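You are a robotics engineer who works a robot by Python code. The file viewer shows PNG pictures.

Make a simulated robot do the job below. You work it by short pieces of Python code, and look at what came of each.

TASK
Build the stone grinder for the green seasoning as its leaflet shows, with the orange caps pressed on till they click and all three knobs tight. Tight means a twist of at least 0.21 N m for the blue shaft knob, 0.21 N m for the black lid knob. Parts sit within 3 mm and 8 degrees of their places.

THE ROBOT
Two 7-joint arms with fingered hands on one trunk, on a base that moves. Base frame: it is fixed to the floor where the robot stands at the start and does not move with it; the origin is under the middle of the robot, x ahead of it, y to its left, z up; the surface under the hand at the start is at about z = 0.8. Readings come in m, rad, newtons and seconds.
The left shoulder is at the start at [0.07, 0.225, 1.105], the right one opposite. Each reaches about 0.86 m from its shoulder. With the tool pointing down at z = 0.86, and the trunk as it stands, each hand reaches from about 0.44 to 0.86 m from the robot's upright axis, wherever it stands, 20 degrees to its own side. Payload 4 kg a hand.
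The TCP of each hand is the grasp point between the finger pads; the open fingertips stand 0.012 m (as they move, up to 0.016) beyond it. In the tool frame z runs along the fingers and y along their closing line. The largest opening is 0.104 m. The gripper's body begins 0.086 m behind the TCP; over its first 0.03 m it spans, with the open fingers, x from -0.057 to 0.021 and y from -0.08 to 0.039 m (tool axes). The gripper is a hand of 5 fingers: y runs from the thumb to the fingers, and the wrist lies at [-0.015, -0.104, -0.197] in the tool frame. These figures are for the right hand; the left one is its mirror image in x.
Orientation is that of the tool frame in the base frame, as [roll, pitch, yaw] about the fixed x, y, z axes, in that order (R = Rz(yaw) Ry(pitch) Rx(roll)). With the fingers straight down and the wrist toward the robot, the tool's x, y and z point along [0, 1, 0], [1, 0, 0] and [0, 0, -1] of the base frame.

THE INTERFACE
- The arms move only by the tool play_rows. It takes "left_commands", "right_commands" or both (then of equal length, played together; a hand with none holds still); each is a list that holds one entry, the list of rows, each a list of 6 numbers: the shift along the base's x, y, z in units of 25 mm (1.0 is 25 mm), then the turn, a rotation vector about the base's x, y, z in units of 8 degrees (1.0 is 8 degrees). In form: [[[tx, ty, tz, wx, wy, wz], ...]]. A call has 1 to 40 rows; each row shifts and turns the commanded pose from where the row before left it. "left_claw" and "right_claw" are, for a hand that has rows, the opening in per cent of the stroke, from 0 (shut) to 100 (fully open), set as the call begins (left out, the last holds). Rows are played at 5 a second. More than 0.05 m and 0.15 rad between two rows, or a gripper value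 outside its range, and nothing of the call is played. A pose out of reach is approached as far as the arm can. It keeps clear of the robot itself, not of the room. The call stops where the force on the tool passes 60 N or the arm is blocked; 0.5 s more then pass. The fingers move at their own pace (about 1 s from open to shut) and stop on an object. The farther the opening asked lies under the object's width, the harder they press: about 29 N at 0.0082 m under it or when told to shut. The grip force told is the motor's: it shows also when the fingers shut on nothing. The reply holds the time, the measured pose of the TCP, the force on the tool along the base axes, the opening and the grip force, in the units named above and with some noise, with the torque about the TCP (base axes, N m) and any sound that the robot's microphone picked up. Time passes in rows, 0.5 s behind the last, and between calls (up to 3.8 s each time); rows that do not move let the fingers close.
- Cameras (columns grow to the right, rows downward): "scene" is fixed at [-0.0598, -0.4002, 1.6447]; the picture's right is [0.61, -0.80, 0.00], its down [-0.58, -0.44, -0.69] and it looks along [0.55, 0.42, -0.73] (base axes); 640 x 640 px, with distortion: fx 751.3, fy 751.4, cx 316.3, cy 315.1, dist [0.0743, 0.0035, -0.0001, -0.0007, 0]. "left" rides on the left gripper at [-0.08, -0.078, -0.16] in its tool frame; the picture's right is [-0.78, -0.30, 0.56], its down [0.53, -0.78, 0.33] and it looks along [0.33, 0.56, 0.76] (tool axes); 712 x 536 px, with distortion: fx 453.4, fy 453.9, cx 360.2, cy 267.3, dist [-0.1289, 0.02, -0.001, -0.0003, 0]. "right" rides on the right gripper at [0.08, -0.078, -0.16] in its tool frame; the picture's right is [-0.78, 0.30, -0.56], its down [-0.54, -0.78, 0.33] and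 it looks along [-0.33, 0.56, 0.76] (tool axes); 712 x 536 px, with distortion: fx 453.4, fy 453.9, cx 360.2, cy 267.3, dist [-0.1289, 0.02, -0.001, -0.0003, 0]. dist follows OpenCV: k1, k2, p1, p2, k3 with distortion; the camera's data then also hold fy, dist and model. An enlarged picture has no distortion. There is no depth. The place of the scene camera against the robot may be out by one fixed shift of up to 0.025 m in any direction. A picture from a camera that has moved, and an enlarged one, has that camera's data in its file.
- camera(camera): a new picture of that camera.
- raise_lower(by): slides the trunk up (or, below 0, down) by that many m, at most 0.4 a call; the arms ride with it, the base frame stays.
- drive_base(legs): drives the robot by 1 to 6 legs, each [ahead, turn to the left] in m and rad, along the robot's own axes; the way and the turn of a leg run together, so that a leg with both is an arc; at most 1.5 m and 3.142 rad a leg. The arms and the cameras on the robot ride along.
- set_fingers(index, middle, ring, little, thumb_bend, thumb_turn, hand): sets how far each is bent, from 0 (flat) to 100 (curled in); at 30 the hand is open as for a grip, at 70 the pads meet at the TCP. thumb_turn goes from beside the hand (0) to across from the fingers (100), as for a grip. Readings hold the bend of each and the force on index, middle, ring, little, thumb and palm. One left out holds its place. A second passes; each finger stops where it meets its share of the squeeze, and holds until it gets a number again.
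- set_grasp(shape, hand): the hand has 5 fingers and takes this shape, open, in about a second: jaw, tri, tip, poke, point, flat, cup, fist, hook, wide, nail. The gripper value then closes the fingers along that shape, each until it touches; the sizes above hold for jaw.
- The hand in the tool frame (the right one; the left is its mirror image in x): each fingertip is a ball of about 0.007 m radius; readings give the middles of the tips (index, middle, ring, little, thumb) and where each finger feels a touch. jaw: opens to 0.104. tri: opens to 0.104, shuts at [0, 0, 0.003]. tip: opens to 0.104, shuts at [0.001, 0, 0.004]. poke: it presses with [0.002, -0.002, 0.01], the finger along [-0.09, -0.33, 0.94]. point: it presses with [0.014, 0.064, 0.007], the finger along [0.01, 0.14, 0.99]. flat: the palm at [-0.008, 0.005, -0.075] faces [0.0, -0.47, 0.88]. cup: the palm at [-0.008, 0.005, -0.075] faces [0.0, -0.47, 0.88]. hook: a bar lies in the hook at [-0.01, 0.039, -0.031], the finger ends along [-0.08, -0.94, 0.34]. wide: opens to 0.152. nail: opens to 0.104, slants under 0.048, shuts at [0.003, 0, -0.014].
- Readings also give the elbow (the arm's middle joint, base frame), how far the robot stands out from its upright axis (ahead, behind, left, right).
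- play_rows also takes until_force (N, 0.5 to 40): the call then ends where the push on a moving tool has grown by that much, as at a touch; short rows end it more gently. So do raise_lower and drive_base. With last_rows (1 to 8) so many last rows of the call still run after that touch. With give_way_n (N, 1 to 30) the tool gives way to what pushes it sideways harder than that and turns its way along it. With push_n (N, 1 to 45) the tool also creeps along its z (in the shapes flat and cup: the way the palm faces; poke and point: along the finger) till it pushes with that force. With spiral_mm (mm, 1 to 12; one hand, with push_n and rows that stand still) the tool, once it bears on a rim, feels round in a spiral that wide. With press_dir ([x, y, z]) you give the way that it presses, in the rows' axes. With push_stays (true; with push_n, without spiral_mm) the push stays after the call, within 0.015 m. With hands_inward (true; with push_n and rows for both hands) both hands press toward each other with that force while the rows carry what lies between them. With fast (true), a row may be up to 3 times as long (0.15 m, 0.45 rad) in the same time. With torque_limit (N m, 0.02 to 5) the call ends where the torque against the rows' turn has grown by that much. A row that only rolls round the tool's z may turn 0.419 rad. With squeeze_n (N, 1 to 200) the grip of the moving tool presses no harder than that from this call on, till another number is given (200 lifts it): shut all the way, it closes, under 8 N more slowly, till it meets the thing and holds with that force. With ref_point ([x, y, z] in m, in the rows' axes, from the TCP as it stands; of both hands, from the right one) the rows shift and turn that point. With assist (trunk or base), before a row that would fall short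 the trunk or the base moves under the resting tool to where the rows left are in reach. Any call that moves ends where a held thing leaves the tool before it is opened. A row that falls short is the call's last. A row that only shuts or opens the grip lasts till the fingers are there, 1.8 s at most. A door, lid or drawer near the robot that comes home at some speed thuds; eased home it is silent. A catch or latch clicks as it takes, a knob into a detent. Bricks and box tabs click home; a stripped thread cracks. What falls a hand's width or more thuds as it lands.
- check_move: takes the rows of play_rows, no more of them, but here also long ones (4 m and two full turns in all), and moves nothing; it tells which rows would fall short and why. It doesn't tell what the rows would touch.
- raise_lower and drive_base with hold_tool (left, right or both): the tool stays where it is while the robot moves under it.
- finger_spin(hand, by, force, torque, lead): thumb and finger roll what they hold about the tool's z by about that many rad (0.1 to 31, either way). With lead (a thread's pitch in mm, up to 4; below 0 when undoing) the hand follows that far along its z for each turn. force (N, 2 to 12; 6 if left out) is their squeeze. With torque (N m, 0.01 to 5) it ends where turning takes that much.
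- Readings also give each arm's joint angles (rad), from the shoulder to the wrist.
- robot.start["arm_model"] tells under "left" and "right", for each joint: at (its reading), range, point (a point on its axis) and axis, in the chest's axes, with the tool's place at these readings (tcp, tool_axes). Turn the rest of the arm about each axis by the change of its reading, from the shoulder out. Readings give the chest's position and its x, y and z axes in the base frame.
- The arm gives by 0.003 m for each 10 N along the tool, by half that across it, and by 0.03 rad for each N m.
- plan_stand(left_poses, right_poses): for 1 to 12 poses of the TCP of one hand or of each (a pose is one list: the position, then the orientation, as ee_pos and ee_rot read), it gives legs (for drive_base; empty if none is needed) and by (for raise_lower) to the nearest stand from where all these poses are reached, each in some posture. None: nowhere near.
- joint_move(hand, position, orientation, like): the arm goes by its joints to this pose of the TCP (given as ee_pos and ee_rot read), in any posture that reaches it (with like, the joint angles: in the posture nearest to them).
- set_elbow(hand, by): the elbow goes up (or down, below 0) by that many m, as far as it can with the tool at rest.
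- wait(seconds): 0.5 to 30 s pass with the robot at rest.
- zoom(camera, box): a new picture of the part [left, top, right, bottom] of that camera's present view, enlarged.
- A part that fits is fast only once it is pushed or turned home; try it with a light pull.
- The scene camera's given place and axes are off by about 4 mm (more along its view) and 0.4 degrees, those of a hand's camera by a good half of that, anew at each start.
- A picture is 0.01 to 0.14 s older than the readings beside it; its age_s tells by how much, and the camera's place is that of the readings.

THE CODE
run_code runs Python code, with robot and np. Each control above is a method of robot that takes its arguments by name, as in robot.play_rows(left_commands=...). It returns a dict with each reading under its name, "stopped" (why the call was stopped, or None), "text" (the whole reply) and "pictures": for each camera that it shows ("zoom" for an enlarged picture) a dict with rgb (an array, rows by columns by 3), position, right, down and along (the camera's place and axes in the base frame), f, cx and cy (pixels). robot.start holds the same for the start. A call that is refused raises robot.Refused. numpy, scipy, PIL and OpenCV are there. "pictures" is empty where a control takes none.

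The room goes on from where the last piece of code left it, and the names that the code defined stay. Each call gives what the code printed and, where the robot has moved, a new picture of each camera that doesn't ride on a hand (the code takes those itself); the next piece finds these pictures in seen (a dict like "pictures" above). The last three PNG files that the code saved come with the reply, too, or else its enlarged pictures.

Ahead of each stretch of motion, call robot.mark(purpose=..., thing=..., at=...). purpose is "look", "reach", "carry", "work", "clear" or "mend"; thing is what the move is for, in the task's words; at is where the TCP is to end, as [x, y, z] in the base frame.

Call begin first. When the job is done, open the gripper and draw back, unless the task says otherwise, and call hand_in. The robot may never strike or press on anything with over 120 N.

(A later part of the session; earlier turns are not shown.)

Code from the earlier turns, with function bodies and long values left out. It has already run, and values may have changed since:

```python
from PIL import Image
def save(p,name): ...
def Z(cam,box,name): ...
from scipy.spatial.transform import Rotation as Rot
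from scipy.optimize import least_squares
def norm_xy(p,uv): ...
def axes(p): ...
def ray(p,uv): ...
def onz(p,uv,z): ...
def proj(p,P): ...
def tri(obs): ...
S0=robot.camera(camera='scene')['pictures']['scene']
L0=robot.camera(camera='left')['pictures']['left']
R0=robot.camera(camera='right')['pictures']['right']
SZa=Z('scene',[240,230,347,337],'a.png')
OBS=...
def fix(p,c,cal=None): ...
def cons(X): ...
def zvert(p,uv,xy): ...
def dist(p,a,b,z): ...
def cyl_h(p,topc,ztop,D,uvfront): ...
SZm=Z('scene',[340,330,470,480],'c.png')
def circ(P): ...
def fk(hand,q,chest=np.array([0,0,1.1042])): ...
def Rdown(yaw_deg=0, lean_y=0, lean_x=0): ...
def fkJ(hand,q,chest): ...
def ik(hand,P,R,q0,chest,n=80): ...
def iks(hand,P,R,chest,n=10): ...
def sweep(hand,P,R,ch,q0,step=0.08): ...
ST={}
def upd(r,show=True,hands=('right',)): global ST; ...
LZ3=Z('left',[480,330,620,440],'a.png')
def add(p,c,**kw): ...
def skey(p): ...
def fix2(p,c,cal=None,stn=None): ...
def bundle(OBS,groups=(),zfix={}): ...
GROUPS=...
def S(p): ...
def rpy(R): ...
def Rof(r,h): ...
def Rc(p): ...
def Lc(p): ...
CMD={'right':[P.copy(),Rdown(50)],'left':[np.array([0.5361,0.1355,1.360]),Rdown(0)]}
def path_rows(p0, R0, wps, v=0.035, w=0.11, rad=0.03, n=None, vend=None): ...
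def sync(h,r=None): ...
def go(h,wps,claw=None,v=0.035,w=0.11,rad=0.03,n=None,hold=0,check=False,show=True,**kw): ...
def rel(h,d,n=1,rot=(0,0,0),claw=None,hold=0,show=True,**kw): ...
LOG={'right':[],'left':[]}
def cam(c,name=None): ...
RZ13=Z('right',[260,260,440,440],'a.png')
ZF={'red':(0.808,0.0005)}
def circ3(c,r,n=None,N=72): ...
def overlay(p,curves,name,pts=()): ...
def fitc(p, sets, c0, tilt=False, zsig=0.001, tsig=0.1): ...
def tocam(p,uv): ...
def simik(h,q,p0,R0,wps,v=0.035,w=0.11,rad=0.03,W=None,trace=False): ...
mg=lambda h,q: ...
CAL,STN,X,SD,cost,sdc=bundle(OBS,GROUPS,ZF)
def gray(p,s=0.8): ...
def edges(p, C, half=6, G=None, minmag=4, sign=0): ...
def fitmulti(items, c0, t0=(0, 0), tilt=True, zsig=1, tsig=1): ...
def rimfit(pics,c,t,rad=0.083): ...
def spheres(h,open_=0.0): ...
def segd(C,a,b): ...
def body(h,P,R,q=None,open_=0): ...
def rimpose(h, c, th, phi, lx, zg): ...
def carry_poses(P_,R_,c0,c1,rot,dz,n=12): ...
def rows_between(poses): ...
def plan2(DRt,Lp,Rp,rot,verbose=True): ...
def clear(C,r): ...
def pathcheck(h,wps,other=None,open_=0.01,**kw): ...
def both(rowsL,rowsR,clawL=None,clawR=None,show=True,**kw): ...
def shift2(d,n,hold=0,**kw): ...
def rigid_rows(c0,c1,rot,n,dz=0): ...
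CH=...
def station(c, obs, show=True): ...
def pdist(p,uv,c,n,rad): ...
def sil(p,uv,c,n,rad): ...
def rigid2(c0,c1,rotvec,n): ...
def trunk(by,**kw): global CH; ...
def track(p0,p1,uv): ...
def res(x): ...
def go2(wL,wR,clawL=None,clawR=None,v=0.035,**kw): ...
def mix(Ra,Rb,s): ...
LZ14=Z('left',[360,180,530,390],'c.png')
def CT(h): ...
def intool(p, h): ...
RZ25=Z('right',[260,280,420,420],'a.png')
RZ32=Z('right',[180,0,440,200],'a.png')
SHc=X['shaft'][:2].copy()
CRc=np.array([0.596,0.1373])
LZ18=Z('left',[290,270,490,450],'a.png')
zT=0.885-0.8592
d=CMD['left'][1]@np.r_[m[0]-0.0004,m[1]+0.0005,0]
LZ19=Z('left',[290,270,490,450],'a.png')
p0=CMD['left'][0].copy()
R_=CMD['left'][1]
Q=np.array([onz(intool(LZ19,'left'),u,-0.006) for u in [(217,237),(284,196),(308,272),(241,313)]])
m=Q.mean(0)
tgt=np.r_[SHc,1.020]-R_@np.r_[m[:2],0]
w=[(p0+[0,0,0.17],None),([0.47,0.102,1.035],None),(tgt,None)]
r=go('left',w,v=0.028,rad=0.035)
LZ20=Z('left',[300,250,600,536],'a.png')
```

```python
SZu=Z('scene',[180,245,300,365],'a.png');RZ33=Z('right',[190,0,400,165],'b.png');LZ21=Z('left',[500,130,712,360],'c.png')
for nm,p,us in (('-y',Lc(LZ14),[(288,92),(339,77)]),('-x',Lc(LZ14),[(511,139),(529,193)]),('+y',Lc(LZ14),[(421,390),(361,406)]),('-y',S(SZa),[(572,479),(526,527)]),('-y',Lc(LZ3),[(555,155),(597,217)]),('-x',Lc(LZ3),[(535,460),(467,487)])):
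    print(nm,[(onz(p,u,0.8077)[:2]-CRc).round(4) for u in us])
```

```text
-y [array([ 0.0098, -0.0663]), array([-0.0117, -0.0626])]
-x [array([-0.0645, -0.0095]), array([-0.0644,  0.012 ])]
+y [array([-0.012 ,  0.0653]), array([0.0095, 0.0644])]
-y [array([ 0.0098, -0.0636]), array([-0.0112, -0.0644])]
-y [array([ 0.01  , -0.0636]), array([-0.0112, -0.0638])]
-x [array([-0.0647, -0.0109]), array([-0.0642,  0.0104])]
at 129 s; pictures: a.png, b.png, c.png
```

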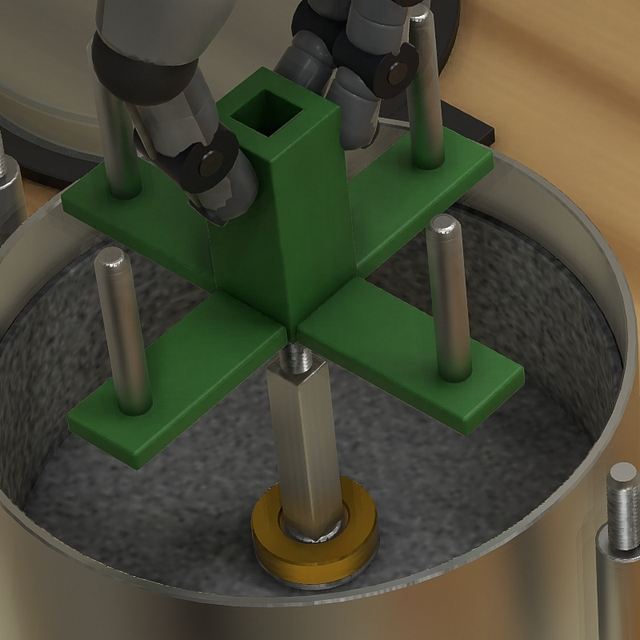

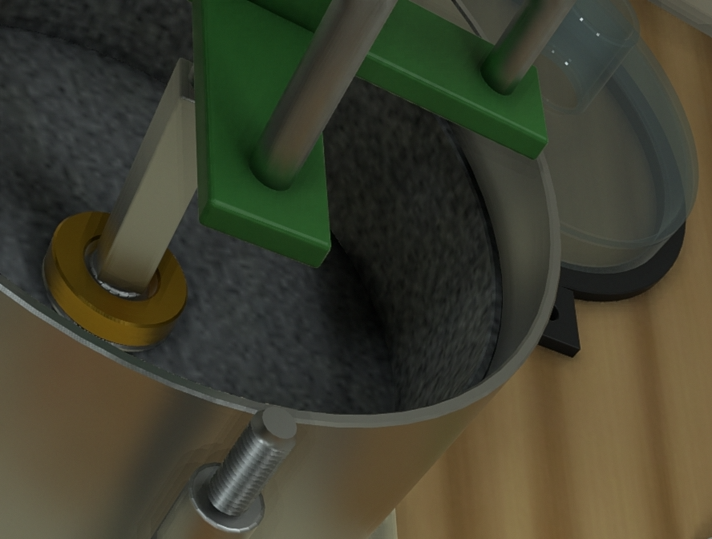

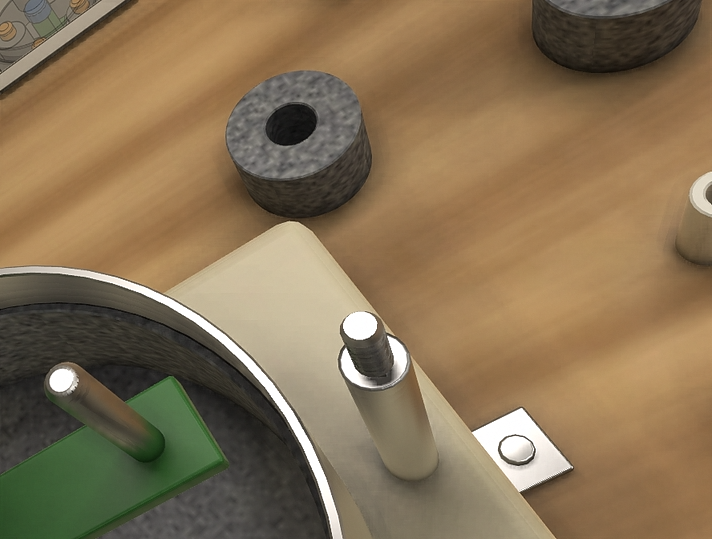

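```python
X['brasstop']=np.r_[SHc,0.885]
print('scene check',proj(S(SZu),X['postR']),'(624,472)')
station('L',[(LZ21,{'postR':(360,325),'st1':(291,123),'tab':(517,448)})])
station('R',[(RZ33,{'postR':(279,422)})]); 
hp=0.0116;M={'p+x':(0.052,0,0.054),'p-x':(-0.052,0,0.054),'p+y':(0,0.052,0.054),'p-y':(0,-0.052,0.054),'h++':(hp,hp,.0592),'h+-':(hp,-hp,.0592),'h--':(-hp,-hp,.0592),'h-+':(-hp,hp,.0592),
 'a-y+':(0.0105,-0.0642,.0077),'a-y-':(-0.0105,-0.0642,.0077),'a-x-':(-0.0642,-0.0105,.0077),'a-x+':(-0.0642,0.0105,.0077),'a+x-':(0.0642,-0.0105,.0077),'a+x+':(0.0642,0.0105,.0077),'a+y-':(-0.0105,0.0642,.0077)}
def fitrigid(M,obs,c0,show=True):
    def res(x):
        R=Rot.from_rotvec(x[3:]).as_matrix()
        return np.concatenate([((proj(p,np.array([M[k] for k in o])@R.T+x[:3])-np.array(list(o.values()),float))/1.2).ravel() for p,o in obs])
    s=least_squares(res,np.r_[c0,0,0,0],x_scale=0.001,loss='soft_l1')
    if show: print(s.x[:3],np.degrees(s.x[3:]),s.fun.round(1))
    return s.x
oS=(S(SZu),{'p-x':(110,256),'p-y':(444,223),'p+x':(419,12),'h++':(263,67),'h+-':(339,108),'h--':(273,163),'a-y+':(524,366),'a-y-':(467,420),'a-x-':(137,456),'a-x+':(68,415),'a+x-':(494,153),'a+y-':(62,194)})
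oL=(Lc(LZ20),{'p-y':(378,78),'p-x':(269,420),'h++':(132,166),'h+-':(207,121),'h--':(239,209),'a-y+':(469,75),'a-y-':(513,147),'a-x-':(427,447),'a-x+':(349,479),'a+x-':(246,29)})
oR=(Rc(RZ33),{'a-y-':(210,203),'a-y+':(331,246),'a+x-':(546,143),'a+x+':(538,68)})
for ob in ([oS],[oL],[oS,oL],[oS,oL,oR]): x=fitrigid(M,ob,np.r_[SHc,0.967])
print(SHc)
```

```text
scene check [[623.2194 471.3376]] (624,472)
L station [ 0.0013 -0.0002 -0.0001 -0.0009 -0.0002  0.0007] res [ 0.6 -0.8  0.   0.8 -0.6  0.4]
R station [ 0.0005  0.0011  0.0003 -0.0006  0.0004 -0.    ] res [0.1 0.2]
[0.4155 0.096  0.9653] [-1.2768  0.7011  0.0639] [ 2.4  0.8 -0.4  0.3 -1.5  2.   0.7  1.1  0.5 -0.3 -1.2 -0.7  1.5  0.7  0.4 -0.9 -2.3 -1.6 -0.6 -0.1  0.9 -1.7 -0.4  0.3]
[0.4139 0.0942 0.9649] [-2.0455  1.2496  0.0173] [ 0.2  1.   0.8 -2.9  3.2  1.5 -0.1  0.5 -1.1 -0.7  1.9 -0.8 -0.3 -4.5 -2.8  2.  -0.2  0.6 -0.5 -0.3]
[0.4137 0.0941 0.9675] [-1.4314  0.7144 -0.0072] [ 1.3  1.3 -0.5  0.6 -1.3  2.   0.4  1.3  0.3 -0.2 -1.7 -0.4  2.   1.6  0.7  0.1 -3.  -0.4 -1.4  1.1  1.7 -1.1 -0.8  1.1  1.  -0.3  0.1 -0.5  0.1
  0.6 -1.9 -0.8 -2.3 -0.8  1.3 -2.2 -0.5 -5.4 -3.9  3.3 -2.1  2.1 -3.7 -2.7]
[0.4136 0.0941 0.9675] [-1.4049  0.83    0.0818] [ 1.4  1.1 -0.4  0.4 -1.6  2.1  0.2  1.3  0.2 -0.3 -1.7 -0.6  1.8  1.7  0.7  0.  -3.2 -0.4 -1.7  1.1  1.1 -0.9 -1.4  1.3  0.9 -0.5  0.2 -0.4  0.1
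  0.7 -2.  -0.8 -2.3 -0.9  1.3 -2.1 -0.4 -5.3 -3.5  3.8 -1.8  2.7 -3.7 -2.3  0.6 -0.5 -1.8  2.5  2.6 -0.6 -0.3  0.7]
[0.4162 0.0973]
at 129 s; pictures: none, as the robot has not moved
```

```python
def correct(h,c0,c1,rotvec):
    Rz=Rot.from_rotvec(rotvec).as_matrix(); P_,R_=CMD[h]; return (np.array(c1)+Rz@(P_-np.array(c0)),Rz@R_)
wp=[correct('left',x[:3],np.r_[SHc,0.963],-x[3:]*[1,1,0]),correct('left',x[:3],np.r_[SHc,0.948],-x[3:]*[1,1,0])]
r=go('left',wp,v=0.005,rad=0.002,until_force=2.5)
L14=cam('left');SZv=Z('scene',[180,255,300,375],'a.png');RZ33=Z('right',[190,0,400,165],'b.png');LZ20=Z('left',[300,250,640,536],'c.png')
```

```text
t 130.5 stopped: None
 left pos [0.4174, 0.0982, 1.0001] rot [3.131, -0.021, 1.574] F [0.1, -0.3, -1.9] T [0.0, 0.0, 0.02] w 0.0200 gf 13.7 ff [5.3, 6.3, 0.0, 0.0, 11.8, 0.0] q [ 0.4   0.32 -0.68  2.13  0.07 -1.74  0.74] elbow [0.1466, 0.3186, 1.0347]
 {'left_touch': [[-0.0086, 0.0107, 0.0045], [0.009, 0.011, 0.0026], None, None, [-0.0001, -0.0131, 0.003]], "left joints allow a turn about the tool's z of": [4.189, -0.698]}
at 130 s; pictures: scene, a.png, b.png, c.png
```

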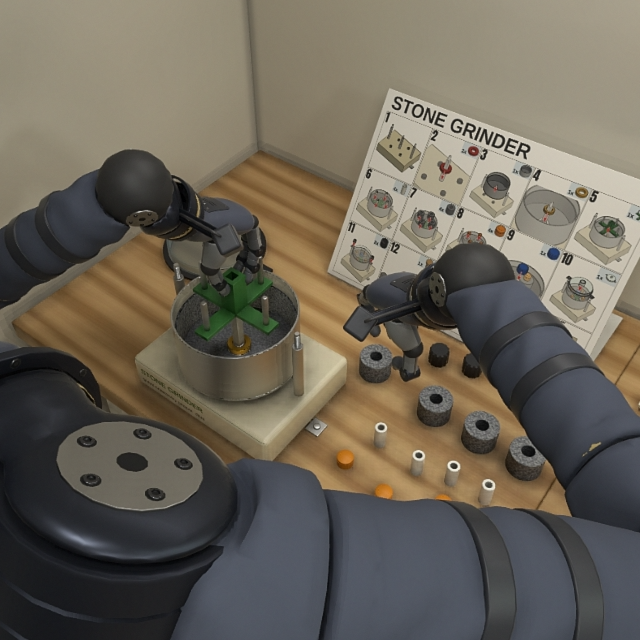

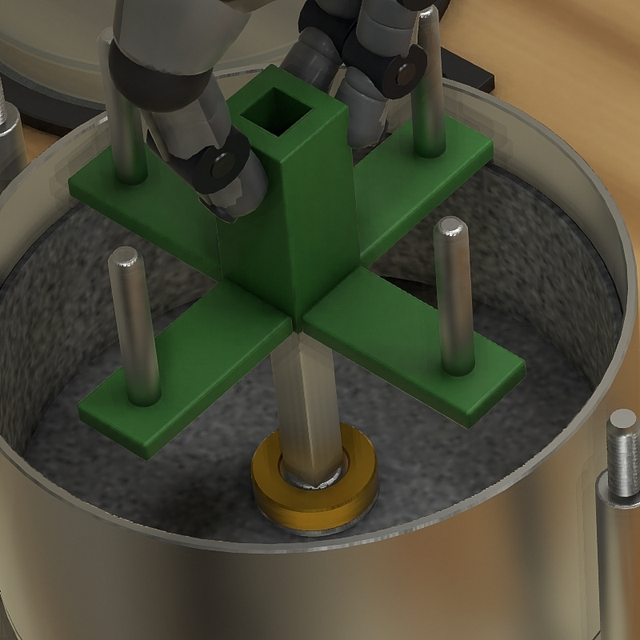

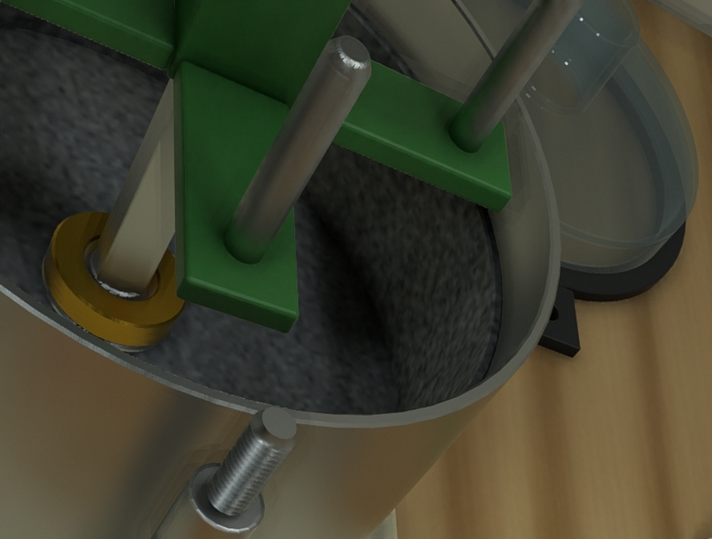

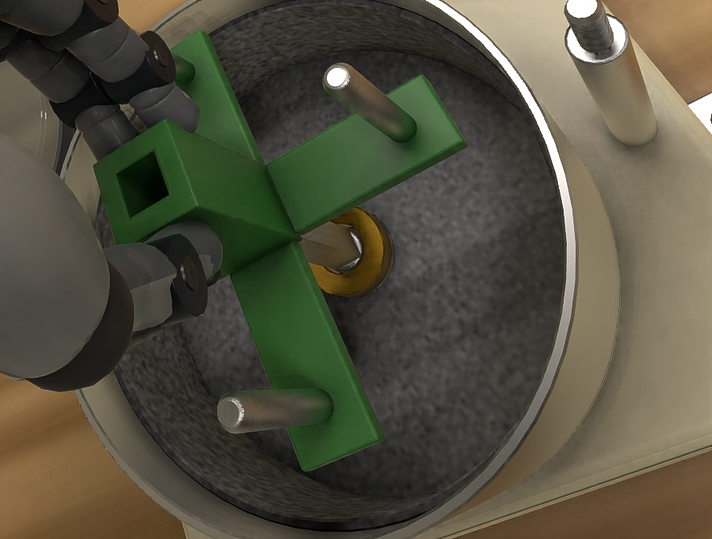

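```python
station('R',[(RZ33,{'postR':(279,422)})])
oS=(S(SZv),{'p-x':(123,254),'p-y':(451,224),'h++':(273,65),'h+-':(348,106),'h--':(282,160),'a-y+':(524,361),'a-y-':(469,415),'a-x-':(147,446),'a-x+':(79,406),'a+x-':(492,145),'a+y-':(69,181)})
oR=(Rc(RZ33),{'a-y-':(186,277),'a-y+':(298,316),'a+x-':(511,193),'p-y':(351,53)})
x=fitrigid(M,[oS,oR],np.r_[SHc,0.948]);print(SHc)
off=SHc-x[:2];print(off)
if np.linalg.norm(off)<0.002:
    p0=CMD['left'][0]
    r=go('left',[(p0+[off[0],off[1],-0.002],None),(p0+[off[0],off[1],-0.068],None)],v=0.005,rad=0.001,until_force=3)
    SZv=Z('scene',[180,270,300,390],'a.png')
```

```text
R station [ 0.0004  0.0012  0.0003 -0.0006  0.0003 -0.    ] res [0.1 0.2]
[0.4166 0.0981 0.9484] [0.5995 0.7102 0.5859] [ 1.9  0.5  0.1  0.5 -0.9  0.1 -0.5  0.2 -0.6  0.9  2.3  0.7  1.1 -0.9 -4.1 -0.1 -3.2 -0.6  1.2 -2.6 -3.1 -0.4  0.4  0.8 -1.2  0.2 -0.3  3.   2.6
 -1.3]
[0.4162 0.0973]
[-0.0004 -0.0009]
t 134.2 stopped: stopped in row 16 (left hand): the force on the tool changed by as much as was asked; the commanded pose now lies on the row's line, as far along as the tool got
 left pos [0.4161, 0.0972, 0.9381] rot [3.131, -0.021, 1.574] F [-0.1, -0.6, 0.1] T [0.0, 0.0, 0.0] w 0.0200 gf 13.7 ff [6.8, 5.6, 0.0, 0.1, 12.3, 0.0] q [ 0.3   0.35 -0.72  2.03  0.   -1.55  0.77] elbow [0.1141, 0.3276, 1.0252]
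 {'left_touch': [[-0.009, 0.011, 0.0036], [0.0083, 0.011, 0.0026], None, None, [-0.0001, -0.0133, 0.0029]], "left joints allow a turn about the tool's z of": [4.189, -1.047], 'stopped in row 16 (left hand)': "the force on the tool changed by as much as was asked; the commanded pose now lies on the row's line, as far along as the tool got"}
at 134 s; pictures: scene, a.png
```

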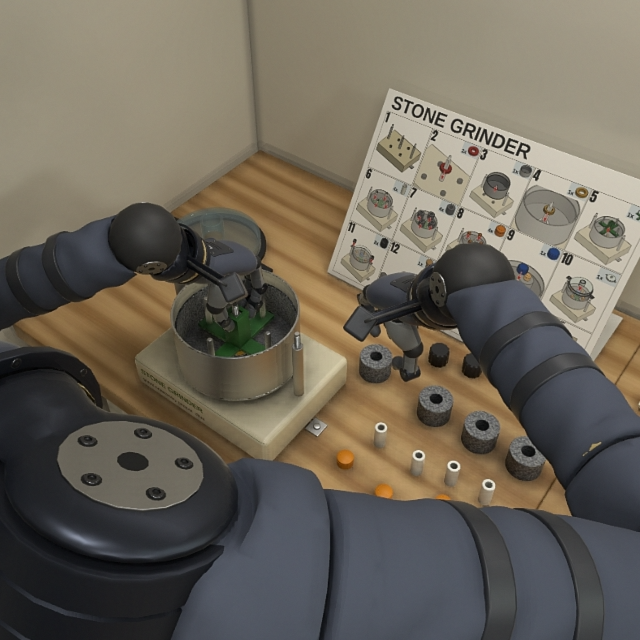

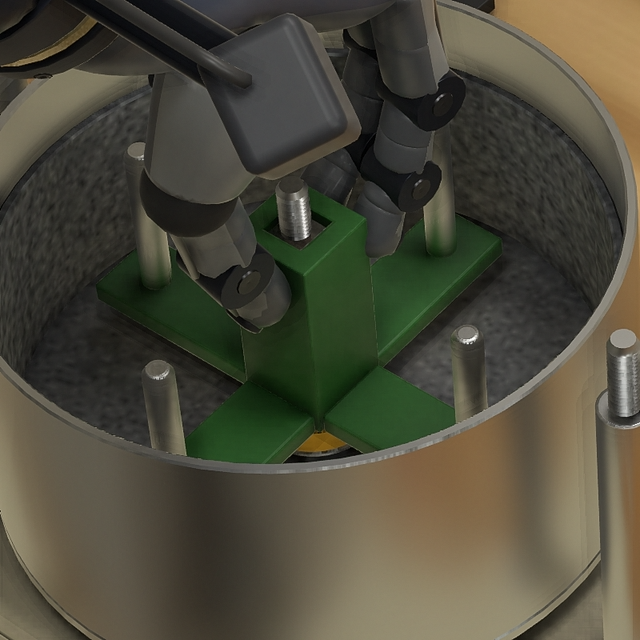

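```python
def campic(h,P,R):
    pos,A=CT(h); q=dict(L0 if h=='left' else R0); q['position']=P+R@pos; B=R@A; q['right'],q['down'],q['along']=B[:,0],B[:,1],B[:,2]; return q
pts=np.array([np.r_[SHc+d,z] for d in ([0.052,0],[-0.052,0],[0,0.052],[0,-0.052]) for z in (0.93,0.985)]+[X['postR'],X['postL']])
best=[]
for x_ in (0.50,0.53,0.56):
 for y_ in (0.27,0.30):
  for z_ in (1.0,1.04,1.08):
   for yaw in (-70,-80,-90):
    for lx in (0,10,20):
        P_=np.array([x_,y_,z_]);R_=Rdown(yaw,0,lx); u=proj(campic('left',P_,R_),pts)
        mm=min(u[:,1].min(),712-u[:,0].max(),u[:,0].min()-380)
        if mm<5: continue
        C,rr=body('left',P_,R_,None,0.01)
        if clear(C,rr)['wall']<0.03: continue
        sw=[s for s in sweep('left',P_,R_,CH,np.array([0.87,0.31,-0.06,0.98,0.91,-1.76,-1.33]),0.15) if s[2][1]<0.37]
        if sw: best.append((round(max(s[1] for s in sw),2),round(mm),x_,y_,z_,yaw,lx,campic('left',P_,R_)['position'].round(2)))
for b in sorted(best,key=lambda b:-b[0])[:25]: print(b)
```

```text
(np.float64(0.16), 18, 0.56, 0.27, 1.08, -90, 0, array([0.48, 0.35, 1.24]))
(np.float64(0.14), 6, 0.53, 0.27, 1.04, -90, 0, array([0.45, 0.35, 1.2 ]))
(np.float64(0.11), 20, 0.5, 0.27, 1.08, -70, 0, array([0.4 , 0.31, 1.24]))
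(np.float64(0.09), 18, 0.53, 0.27, 1.08, -80, 0, array([0.44, 0.33, 1.24]))
(np.float64(0.06), 40, 0.53, 0.27, 1.08, -90, 0, array([0.45, 0.35, 1.24]))
(np.float64(0.03), 38, 0.5, 0.27, 1.08, -80, 0, array([0.41, 0.33, 1.24]))
at 134 s; pictures: none, as the robot has not moved
```

```python
PARK=(np.array([0.555,0.268,1.07]),Rdown(-88))
robot.mark(purpose='clear',thing='green cross',at=PARK[0].round(3).tolist())
r=rel('left',[0,0,0],n=2,claw=31,show=False)
p0=CMD['left'][0]
w=[(p0+[0,0,0.062],None),(np.array([0.52,0.19,1.025]),Rdown(-35)),PARK]
print(pathcheck('left',w));print(go('left',w,check=True))
```

```text
({'wall': -0.003, 'pL': 0.057, 'pR': 0.088, 'sh': 0.001, 'margin': 0.26, 'err': -0.0005}, array([ 1.04,  0.54, -0.51,  1.02,  1.4 , -1.75, -1.28]), array([0.267, 0.386, 1.186]), 19)
every row is in reach
left fingertips at the last pose, as now bent (base frame): [[0.547, 0.245, 1.066], [0.564, 0.245, 1.066], [0.58, 0.276, 1.126], [0.592, 0.277, 1.132], [0.554, 0.292, 1.067]]
at 136 s; pictures: scene
```

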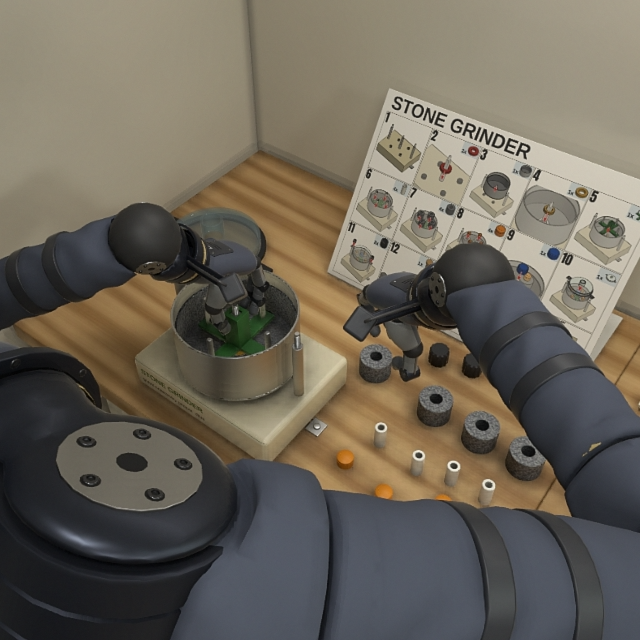

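```python
def jcheck(h,q0,q1,other=None):
    best={}
    for t in np.linspace(0,1,15):
        qq=np.array(q0)+(np.array(q1)-q0)*t;p,r_,pts=fk(h,qq,CH);d=clear(*body(h,p,r_,qq,0.01));d['z']=round(p[2],3)
        for k,v in d.items(): best[k]=min(best.get(k,9),float(v))
    return best
def jmove(h,P,R,q):
    r=upd(robot.joint_move(hand=h,position=np.array(P).tolist(),orientation=rpy(R),like=np.array(q).tolist()),hands=(h,))
    if r['stopped']: sync(h)
    else: CMD[h]=[np.array(P,float),R]
    return r
r=go('left',[(CMD['left'][0]+[0,0,0.06],None)],v=0.025)
sw=sweep('left',*PARK,CH,np.array([0.87,0.31,-0.06,0.98,0.91,-1.76,-1.33]));qP,m,el=min(sw,key=lambda s:abs(s[2][1]-0.36)+s[2][2]*0.1);print(qP,m,el)
jc=jcheck('left',r['left_joint angles'],qP);print(jc)
if jc['wall']>0.025 and jc['pL']>0.015: r=jmove('left',*PARK,qP)
L15=cam('left','l.png');LZ22=Z('left',[470,10,712,260],'a.png');SZw=Z('scene',[170,270,310,410],'b.png');RZ34=Z('right',[130,0,380,190],'c.png')
```

```text
t 137.3 stopped: None
 left pos [0.4162, 0.0979, 0.9982] rot [3.131, -0.021, 1.574] F [-0.6, 0.8, 0.3] T [0.02, -0.01, -0.02] w 0.0320 gf 0.0 ff [0.0, 0.1, 0.0, 0.1, 0.1, 0.1] q [ 0.39  0.32 -0.67  2.13  0.06 -1.74  0.73] elbow [0.1459, 0.312, 1.031]
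 {"left joints allow a turn about the tool's z of": [4.189, -0.698]}
[ 0.9864  0.4253 -0.2523  1.0212  1.1626 -1.8707 -1.3213] 0.1364592628193564 [0.2729 0.3567 1.1665]
{'wall': 0.043, 'pL': 0.026, 'pR': 0.091, 'sh': 0.021, 'z': 0.977}
t 140.3 stopped: None
 left pos [0.5548, 0.2674, 1.0696] rot [-3.14, 0.0, 0.035] F [0.8, -0.5, -0.5] T [0.0, -0.03, -0.02] w 0.0320 gf 0.0 ff [0.1, 0.1, 0.1, 0.1, 0.1, 0.0] q [ 0.98  0.42 -0.25  1.02  1.16 -1.87 -1.33] elbow [0.274, 0.3576, 1.1689]
at 140 s; pictures: scene, a.png, b.png, c.png
```

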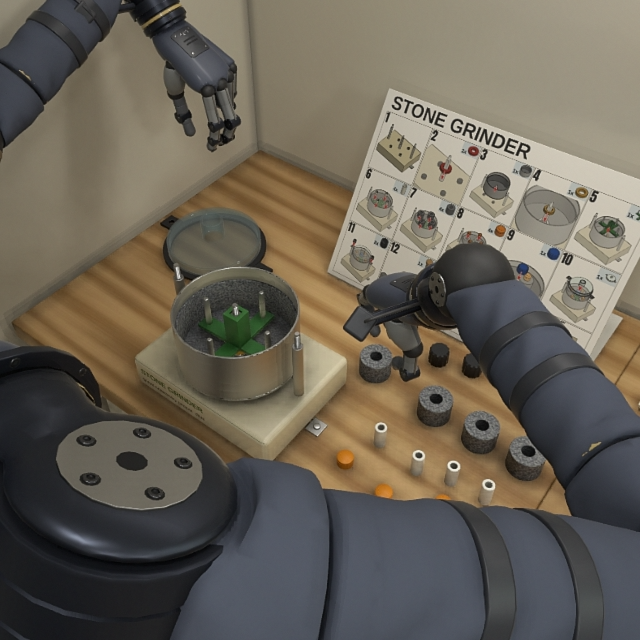

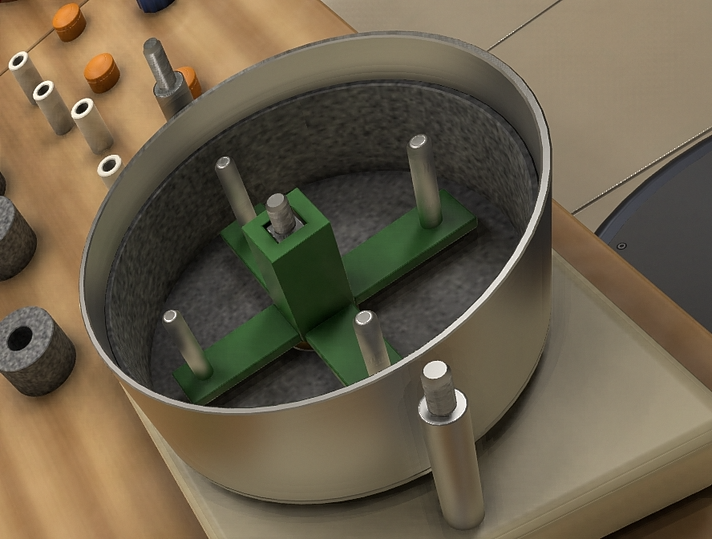

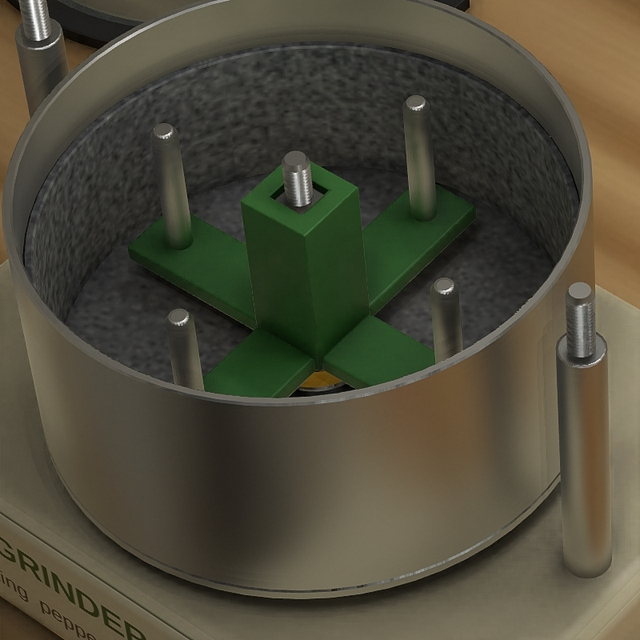

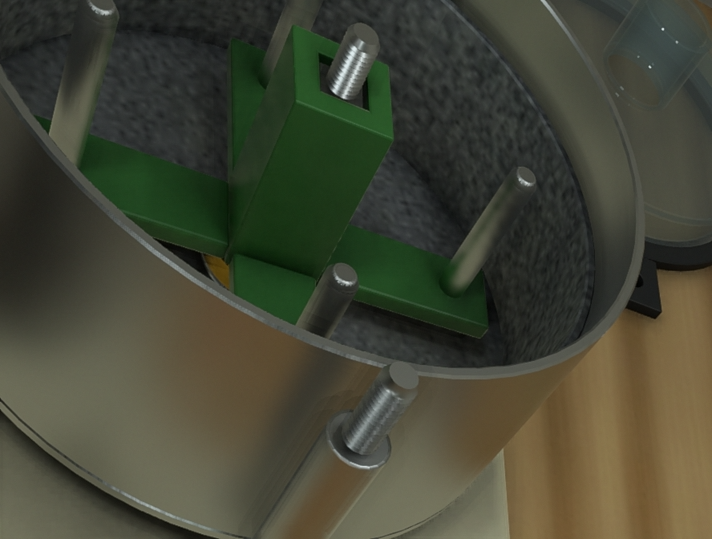

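```python
add(SZw,'S',PY=(163,130),PX=(415,102),MX=(177,316),MY=(444,285),shaft=(294,158),postR=(580,289))
add(LZ22,'L',MY=(223,162),MX=(418,141),PX=(169,316),PY=(364,317),shaft=(276,200),postL=(435,369),postR=(152,46),sl4=(19,61),sl3=(44,90),sl2=(83,108),sl1=(110,165),st1=(19,338))
add(RZ34,'R',PX=(526,175),MY=(343,273),shaft=(363,36),postR=(403,375))
add(SZm,'S',sl1=(217,414));add(LZ21,'L',postR=(360,325),st1=(291,123),tab=(517,448))
OBS['shaft']=[o for o in OBS['shaft'] if o[0] is not RZ32]
GROUPS.append(['PX','PY','MX','MY'])
Xold=dict(X)
CAL,stn,Xn,SD,cost,sdc=bundle(OBS,GROUPS,ZF); STN.update(stn); X.update(Xn)
print(CAL,cost,stn[skey(LZ22)])
for k in ('shaft','postL','postR','PX','MX','PY','MY','sl1','sl2','sl3','sl4','st1','st2','st3','st4','cap1','cap2','blue','k1','k2'): print(k,X[k],((X[k]-Xold.get(k,X[k]))*1000).round(1))
SHc=X['shaft'][:2].copy()
LPARK=fix2(LZ22,'L')
```

```text
resid h-+ L (np.float64(0.5198), np.float64(0.0548), np.float64(1.3279)) [-3.6 -3.9]
  resid h-+ L (np.float64(0.4769), np.float64(0.324), np.float64(1.1654)) [ 0.5 -3.1]
  resid chute R (np.float64(0.229), np.float64(-0.2321), np.float64(1.1686)) [0.3 3.4]
{'S': array([-0.0001, -0.0021,  0.004 ,  0.0087, -0.0025,  0.0018]), 'L': array([-0.0004, -0.002 ,  0.0014,  0.0023, -0.0001, -0.0025]), 'R': array([ 0.003 ,  0.0026,  0.0044, -0.0005,  0.0038,  0.0003])} 77.26014195555379 [-0.0005 -0.0007 -0.0005  0.0012 -0.0005 -0.001 ]
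shaft [0.4163 0.0972 0.9586] [ 0.1 -0.1  0.1]
postL [0.4163 0.1991 0.9715] [ 0.  -0.2  0. ]
postR [ 0.4164 -0.0046  0.9714] [ 0.3  0.2 -0.1]
PX [0.4685 0.0987 0.9394] [0. 0. 0.]
MX [0.3644 0.0963 0.9394] [0. 0. 0.]
PY [0.4151 0.1493 0.9394] [0. 0. 0.]
MY [0.4175 0.0454 0.9394] [0. 0. 0.]
sl1 [ 0.4478 -0.115   0.8369] [0. 0. 0.]
sl2 [ 0.4409 -0.1769  0.8368] [-0.2 -0.3  0.9]
sl3 [ 0.4543 -0.2194  0.8368] [-0.2 -0.2  0.9]
sl4 [ 0.457  -0.2661  0.8368] [-0.2 -0.2  0.9]
st1 [ 0.5462 -0.0413  0.8349] [ 0.2 -0.2  0.7]
st2 [ 0.5324 -0.1476  0.8349] [-0.2 -0.2  0.7]
st3 [ 0.5317 -0.2173  0.8349] [-0.2 -0.2  0.7]
st4 [ 0.5316 -0.2821  0.835 ] [-0.1 -0.1  0.7]
cap1 [ 0.3965 -0.0956  0.8156] [ 0.3 -0.  -0. ]
cap2 [ 0.3867 -0.1622  0.8118] [ 0.1 -0.2  0.4]
blue [ 0.352  -0.2664  0.8208] [-0.1 -0.2  0.8]
k1 [ 0.6184 -0.1032  0.8276] [ 0.  -0.1  0.4]
k2 [ 0.6307 -0.1519  0.8276] [-0.  -0.1  0.4]
at 140 s; pictures: none, as the robot has not moved
```

```python
robot.mark(purpose='reach',thing='white sleeve',at=[0.448,-0.115,0.833])
r=upd(robot.set_grasp(shape='tri',hand='right'),False)
Rg=Rdown(85)
r=go('right',[(np.r_[X['sl1'][:2],0.862],Rg)],claw=29,v=0.025,hold=1)
print(r['right_fingertips'])
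R23=cam('right','r.png');RZ35=Z('right',[250,290,410,430],'a.png')
print(proj(Rc(RZ35),X['sl1']))
```

```text
t 143.5 stopped: None
 right pos [0.4467, -0.114, 0.8613] rot [3.139, -0.003, 3.052] F [-0.1, 0.1, -0.3] T [0.02, 0.04, -0.02] w 0.0308 gf 0.0 ff [0.1, 0.0, 0.0, 0.1, 0.1, 0.0] q [ 0.9   0.65 -1.36  1.4   1.64 -0.85 -1.  ] elbow [0.2279, -0.4096, 1.1534]
 {"right joints allow a turn about the tool's z of": [2.793, -2.269]}
[[0.0088, 0.0224, 0.0036], [-0.009, 0.0209, 0.0049], [-0.0244, -0.0073, -0.0551], [-0.0362, -0.0074, -0.0623], [0.0, -0.0223, 0.0013]]
[[320.9999 279.3422]]
at 143 s; pictures: scene, r.png, a.png
```

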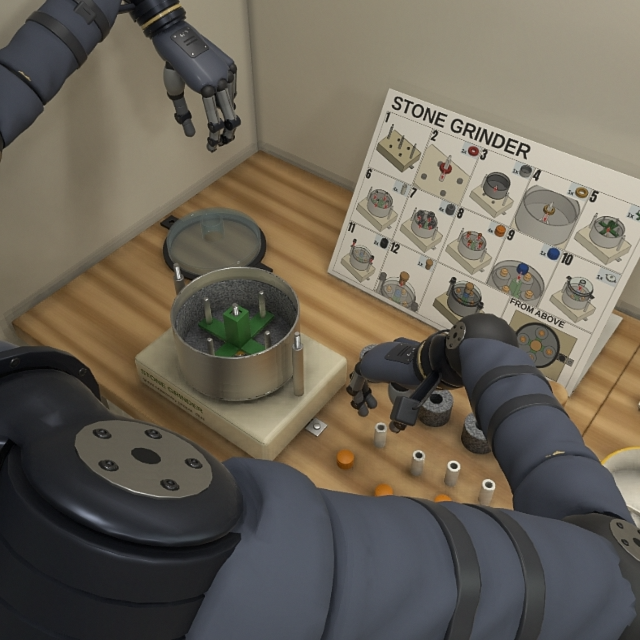

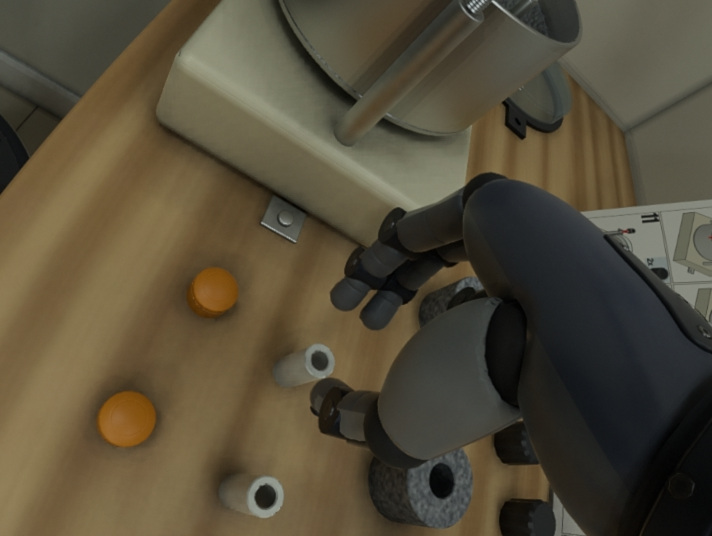

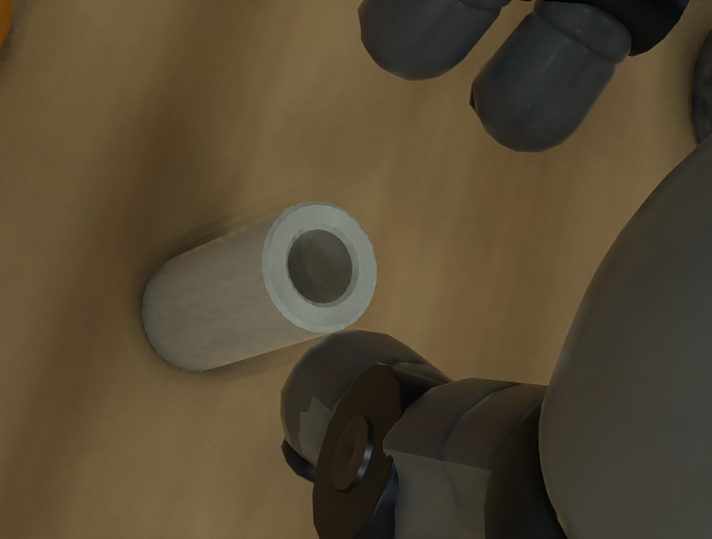

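```python
print(CT('right')[0],len(LOG['right']))
zT=0.862-0.8365
a=intool(RZ35,'right')
bt=onz(a,(321,266),zT);print('sleeve in tool',bt,'washer then',onz(intool(RZ13,'right'),(345,268),0.0032),'brass',onz(intool(RZ25,'right'),(365,279),0.0062))
print('OD',dist(a,(320,202),(322,332),zT+0.0005),'ID',dist(a,(319,230),(322,303),zT+0.0007))
d=CMD['right'][1]@np.r_[bt[0]-0.0,bt[1]-0.001,0]
r=go('right',[(CMD['right'][0]+[d[0],d[1],-0.012],None),(CMD['right'][0]+[d[0],d[1],-0.030],None)],v=0.009,rad=0.004,show=False)
r=rel('right',[0,0,0],n=4,claw=0,squeeze_n=7)
print(r['right_fingertips'])
R24=cam('right');RZ36=Z('right',[250,290,410,430],'a.png')
```

```text
[ 0.0816 -0.0782 -0.1599] 21
sleeve in tool [-0.0025 -0.0001  0.0255] washer then [-0.0026  0.      0.0032] brass [-0.0026 -0.0005  0.0062]
OD 0.015941138992924916 ID 0.008948692436249602
t 146.8 stopped: None
 right pos [0.4482, -0.1144, 0.8313] rot [3.139, -0.005, 3.05] F [0.4, 0.1, 0.3] T [-0.01, -0.03, -0.02] w 0.0036 gf 5.1 ff [3.9, 2.6, 0.1, 0.0, 6.2, 0.0] q [ 0.88  0.61 -1.38  1.31  1.67 -0.82 -1.08] elbow [0.2288, -0.4012, 1.1441]
 {'right_mean force': [-0.21, -0.19, 0.26], 'right_touch': [[0.005, 0.0062, 0.0046], [-0.0059, 0.0045, 0.0044], None, None, [0.0002, -0.0073, 0.0036]], "right joints allow a turn about the tool's z of": [3.316, -2.094]}
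[[0.0093, 0.0099, 0.0051], [-0.0094, 0.0087, 0.0042], [-0.025, -0.0066, -0.0608], [-0.0361, -0.0079, -0.0669], [0.0005, -0.0125, 0.0031]]
at 147 s; pictures: scene, a.png
```

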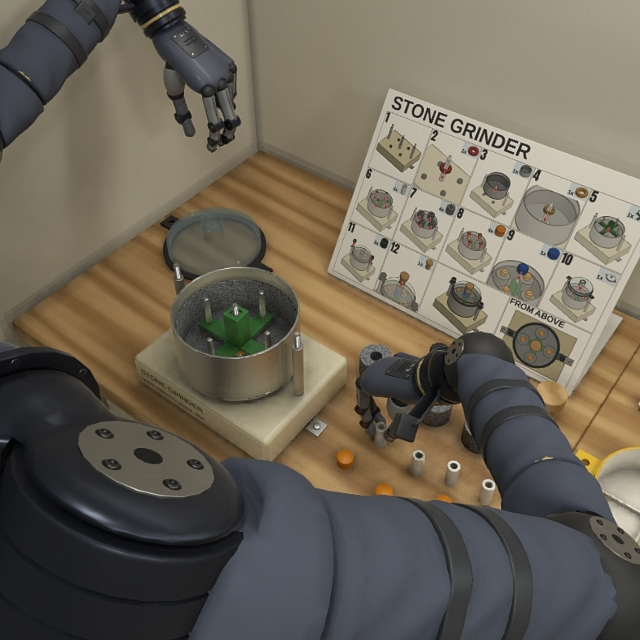

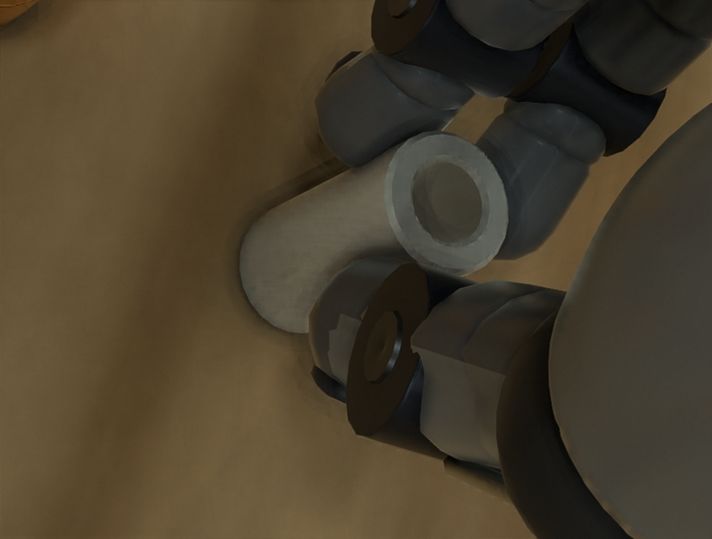

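```python
TOFF=np.array([0.0027,-0.0015,0])
def carry_to(pin,zh,yaw,loc=(0,0),zmid=1.0,v=0.032,show=True):
    p0=CMD['right'][0];R_=Rdown(yaw); tgt=np.r_[pin[:2],zh]-R_@np.r_[loc[0],loc[1],0]
    u=(tgt-p0)*[1,1,0];u/=np.linalg.norm(u)
    w=[(np.r_[p0[:2],p0[2]+0.05],None),(np.r_[(p0+0.02*u)[:2],zmid-0.005],mix(CMD['right'][1],R_,0.45)),(np.r_[(tgt-0.02*u)[:2],max(zmid,zh+0.012)],R_),(tgt,R_)]
    pc=pathcheck('right',w,v=v)
    if show: print(pc)
    assert pc[0]['margin']>0.03 and pc[0]['err']>-0.002
    return go('right',w,v=v,rad=0.035,hold=1)
robot.mark(purpose='carry',thing='white sleeve',at=[0.4685,0.0987,0.93])
r=carry_to(X['PX'],0.977,85)
R25=cam('right','r.png');RZ37=Z('right',[250,290,410,430],'a.png');LZ23=Z('left',[470,70,660,215],'b.png')
```

```text
({'wall': 0.315, 'pL': 0.103, 'pR': 0.04, 'sh': 0.044, 'margin': 0.6, 'err': -0.0002}, array([ 1.18,  0.2 , -1.43,  1.31,  1.48, -0.94, -0.5 ]), array([ 0.314, -0.272,  1.195]), 14)
t 150.0 stopped: None
 right pos [0.4676, 0.1016, 0.9744] rot [3.141, -0.005, 3.05] F [0.0, -0.8, -0.7] T [0.03, 0.02, 0.0] w 0.0044 gf 7.2 ff [5.0, 3.8, 0.0, 0.0, 7.8, 0.0] q [ 1.17  0.19 -1.43  1.3   1.47 -0.94 -0.5 ] elbow [0.3153, -0.2703, 1.1946]
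 {'right_touch': [[0.005, 0.006, 0.0037], [-0.006, 0.0039, 0.0037], None, None, [0.0, -0.0067, 0.0035]], "right joints allow a turn about the tool's z of": [2.443, -1.047]}
at 150 s; pictures: scene, r.png, a.png, b.png
```

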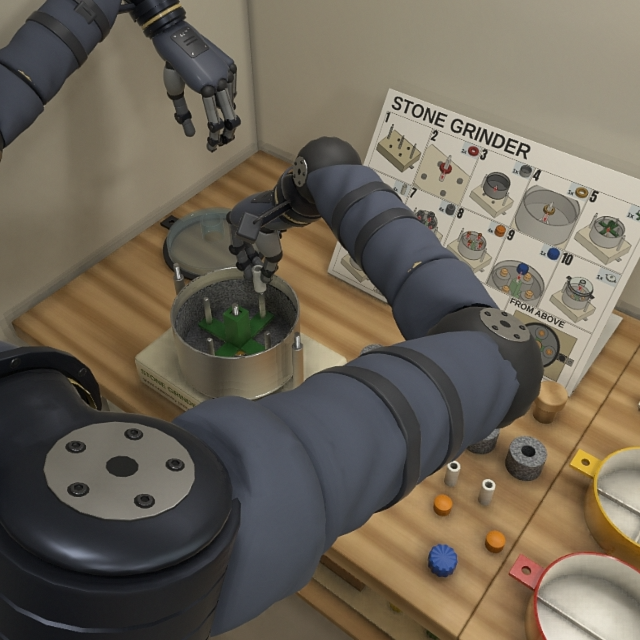

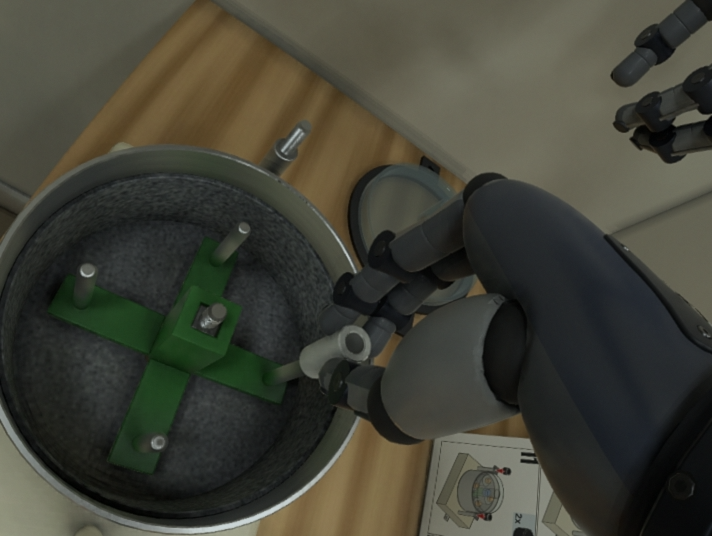

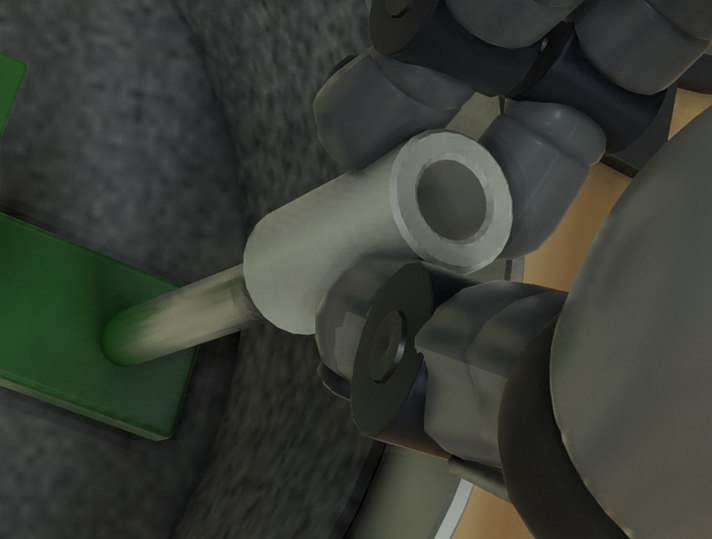

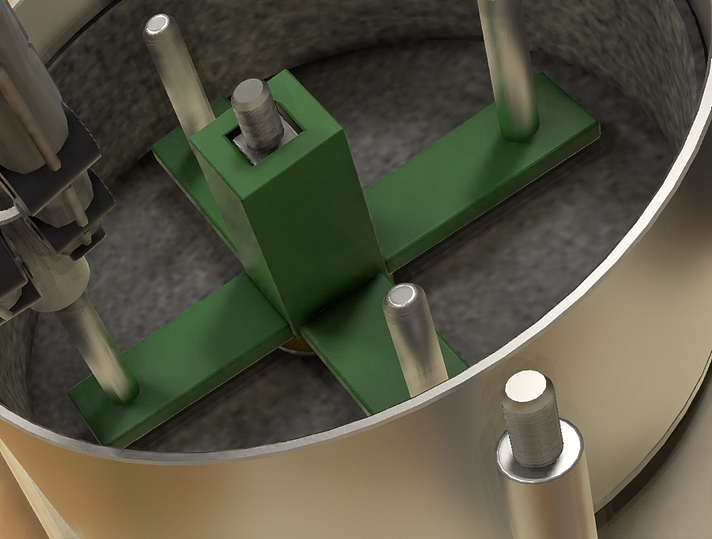

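```python
def zoom_at(cam_,P,half,name=None,ref=None):
    ref=ref or {'scene':S(S0),'left':Lc(cam('left')) if cam_=='left' else None,'right':Rc(cam('right')) if cam_=='right' else None}[cam_]
    u=proj(ref,P)[0]; W,H=(640,640) if cam_=='scene' else (712,536); hy=half*H/W
    x0=float(np.clip(u[0]-half,0,W-2*half)); y0=float(np.clip(u[1]-hy,0,H-2*hy))
    p=robot.zoom(camera=cam_,box=[round(x0),round(y0),round(x0+2*half),round(y0+2*hy)])['pictures']['zoom']
    if name: save(p,name)
    return p
def bright(p,name,g=0.7,grid=False):
    im=np.clip((np.asarray(p['rgb'])/255.)**g*255,0,255).astype(np.uint8); Image.fromarray(im).save(name)
SZx=zoom_at('scene',X['PX']+[0,0,0.01],50,'a.png')
LZ24=zoom_at('left',X['PX']+[-0.01,0,0.0],60,'b.png')
RZ38=Z('right',[50,200,330,480],'c.png')
```

```text
at 150 s; pictures: a.png, b.png, c.png
```

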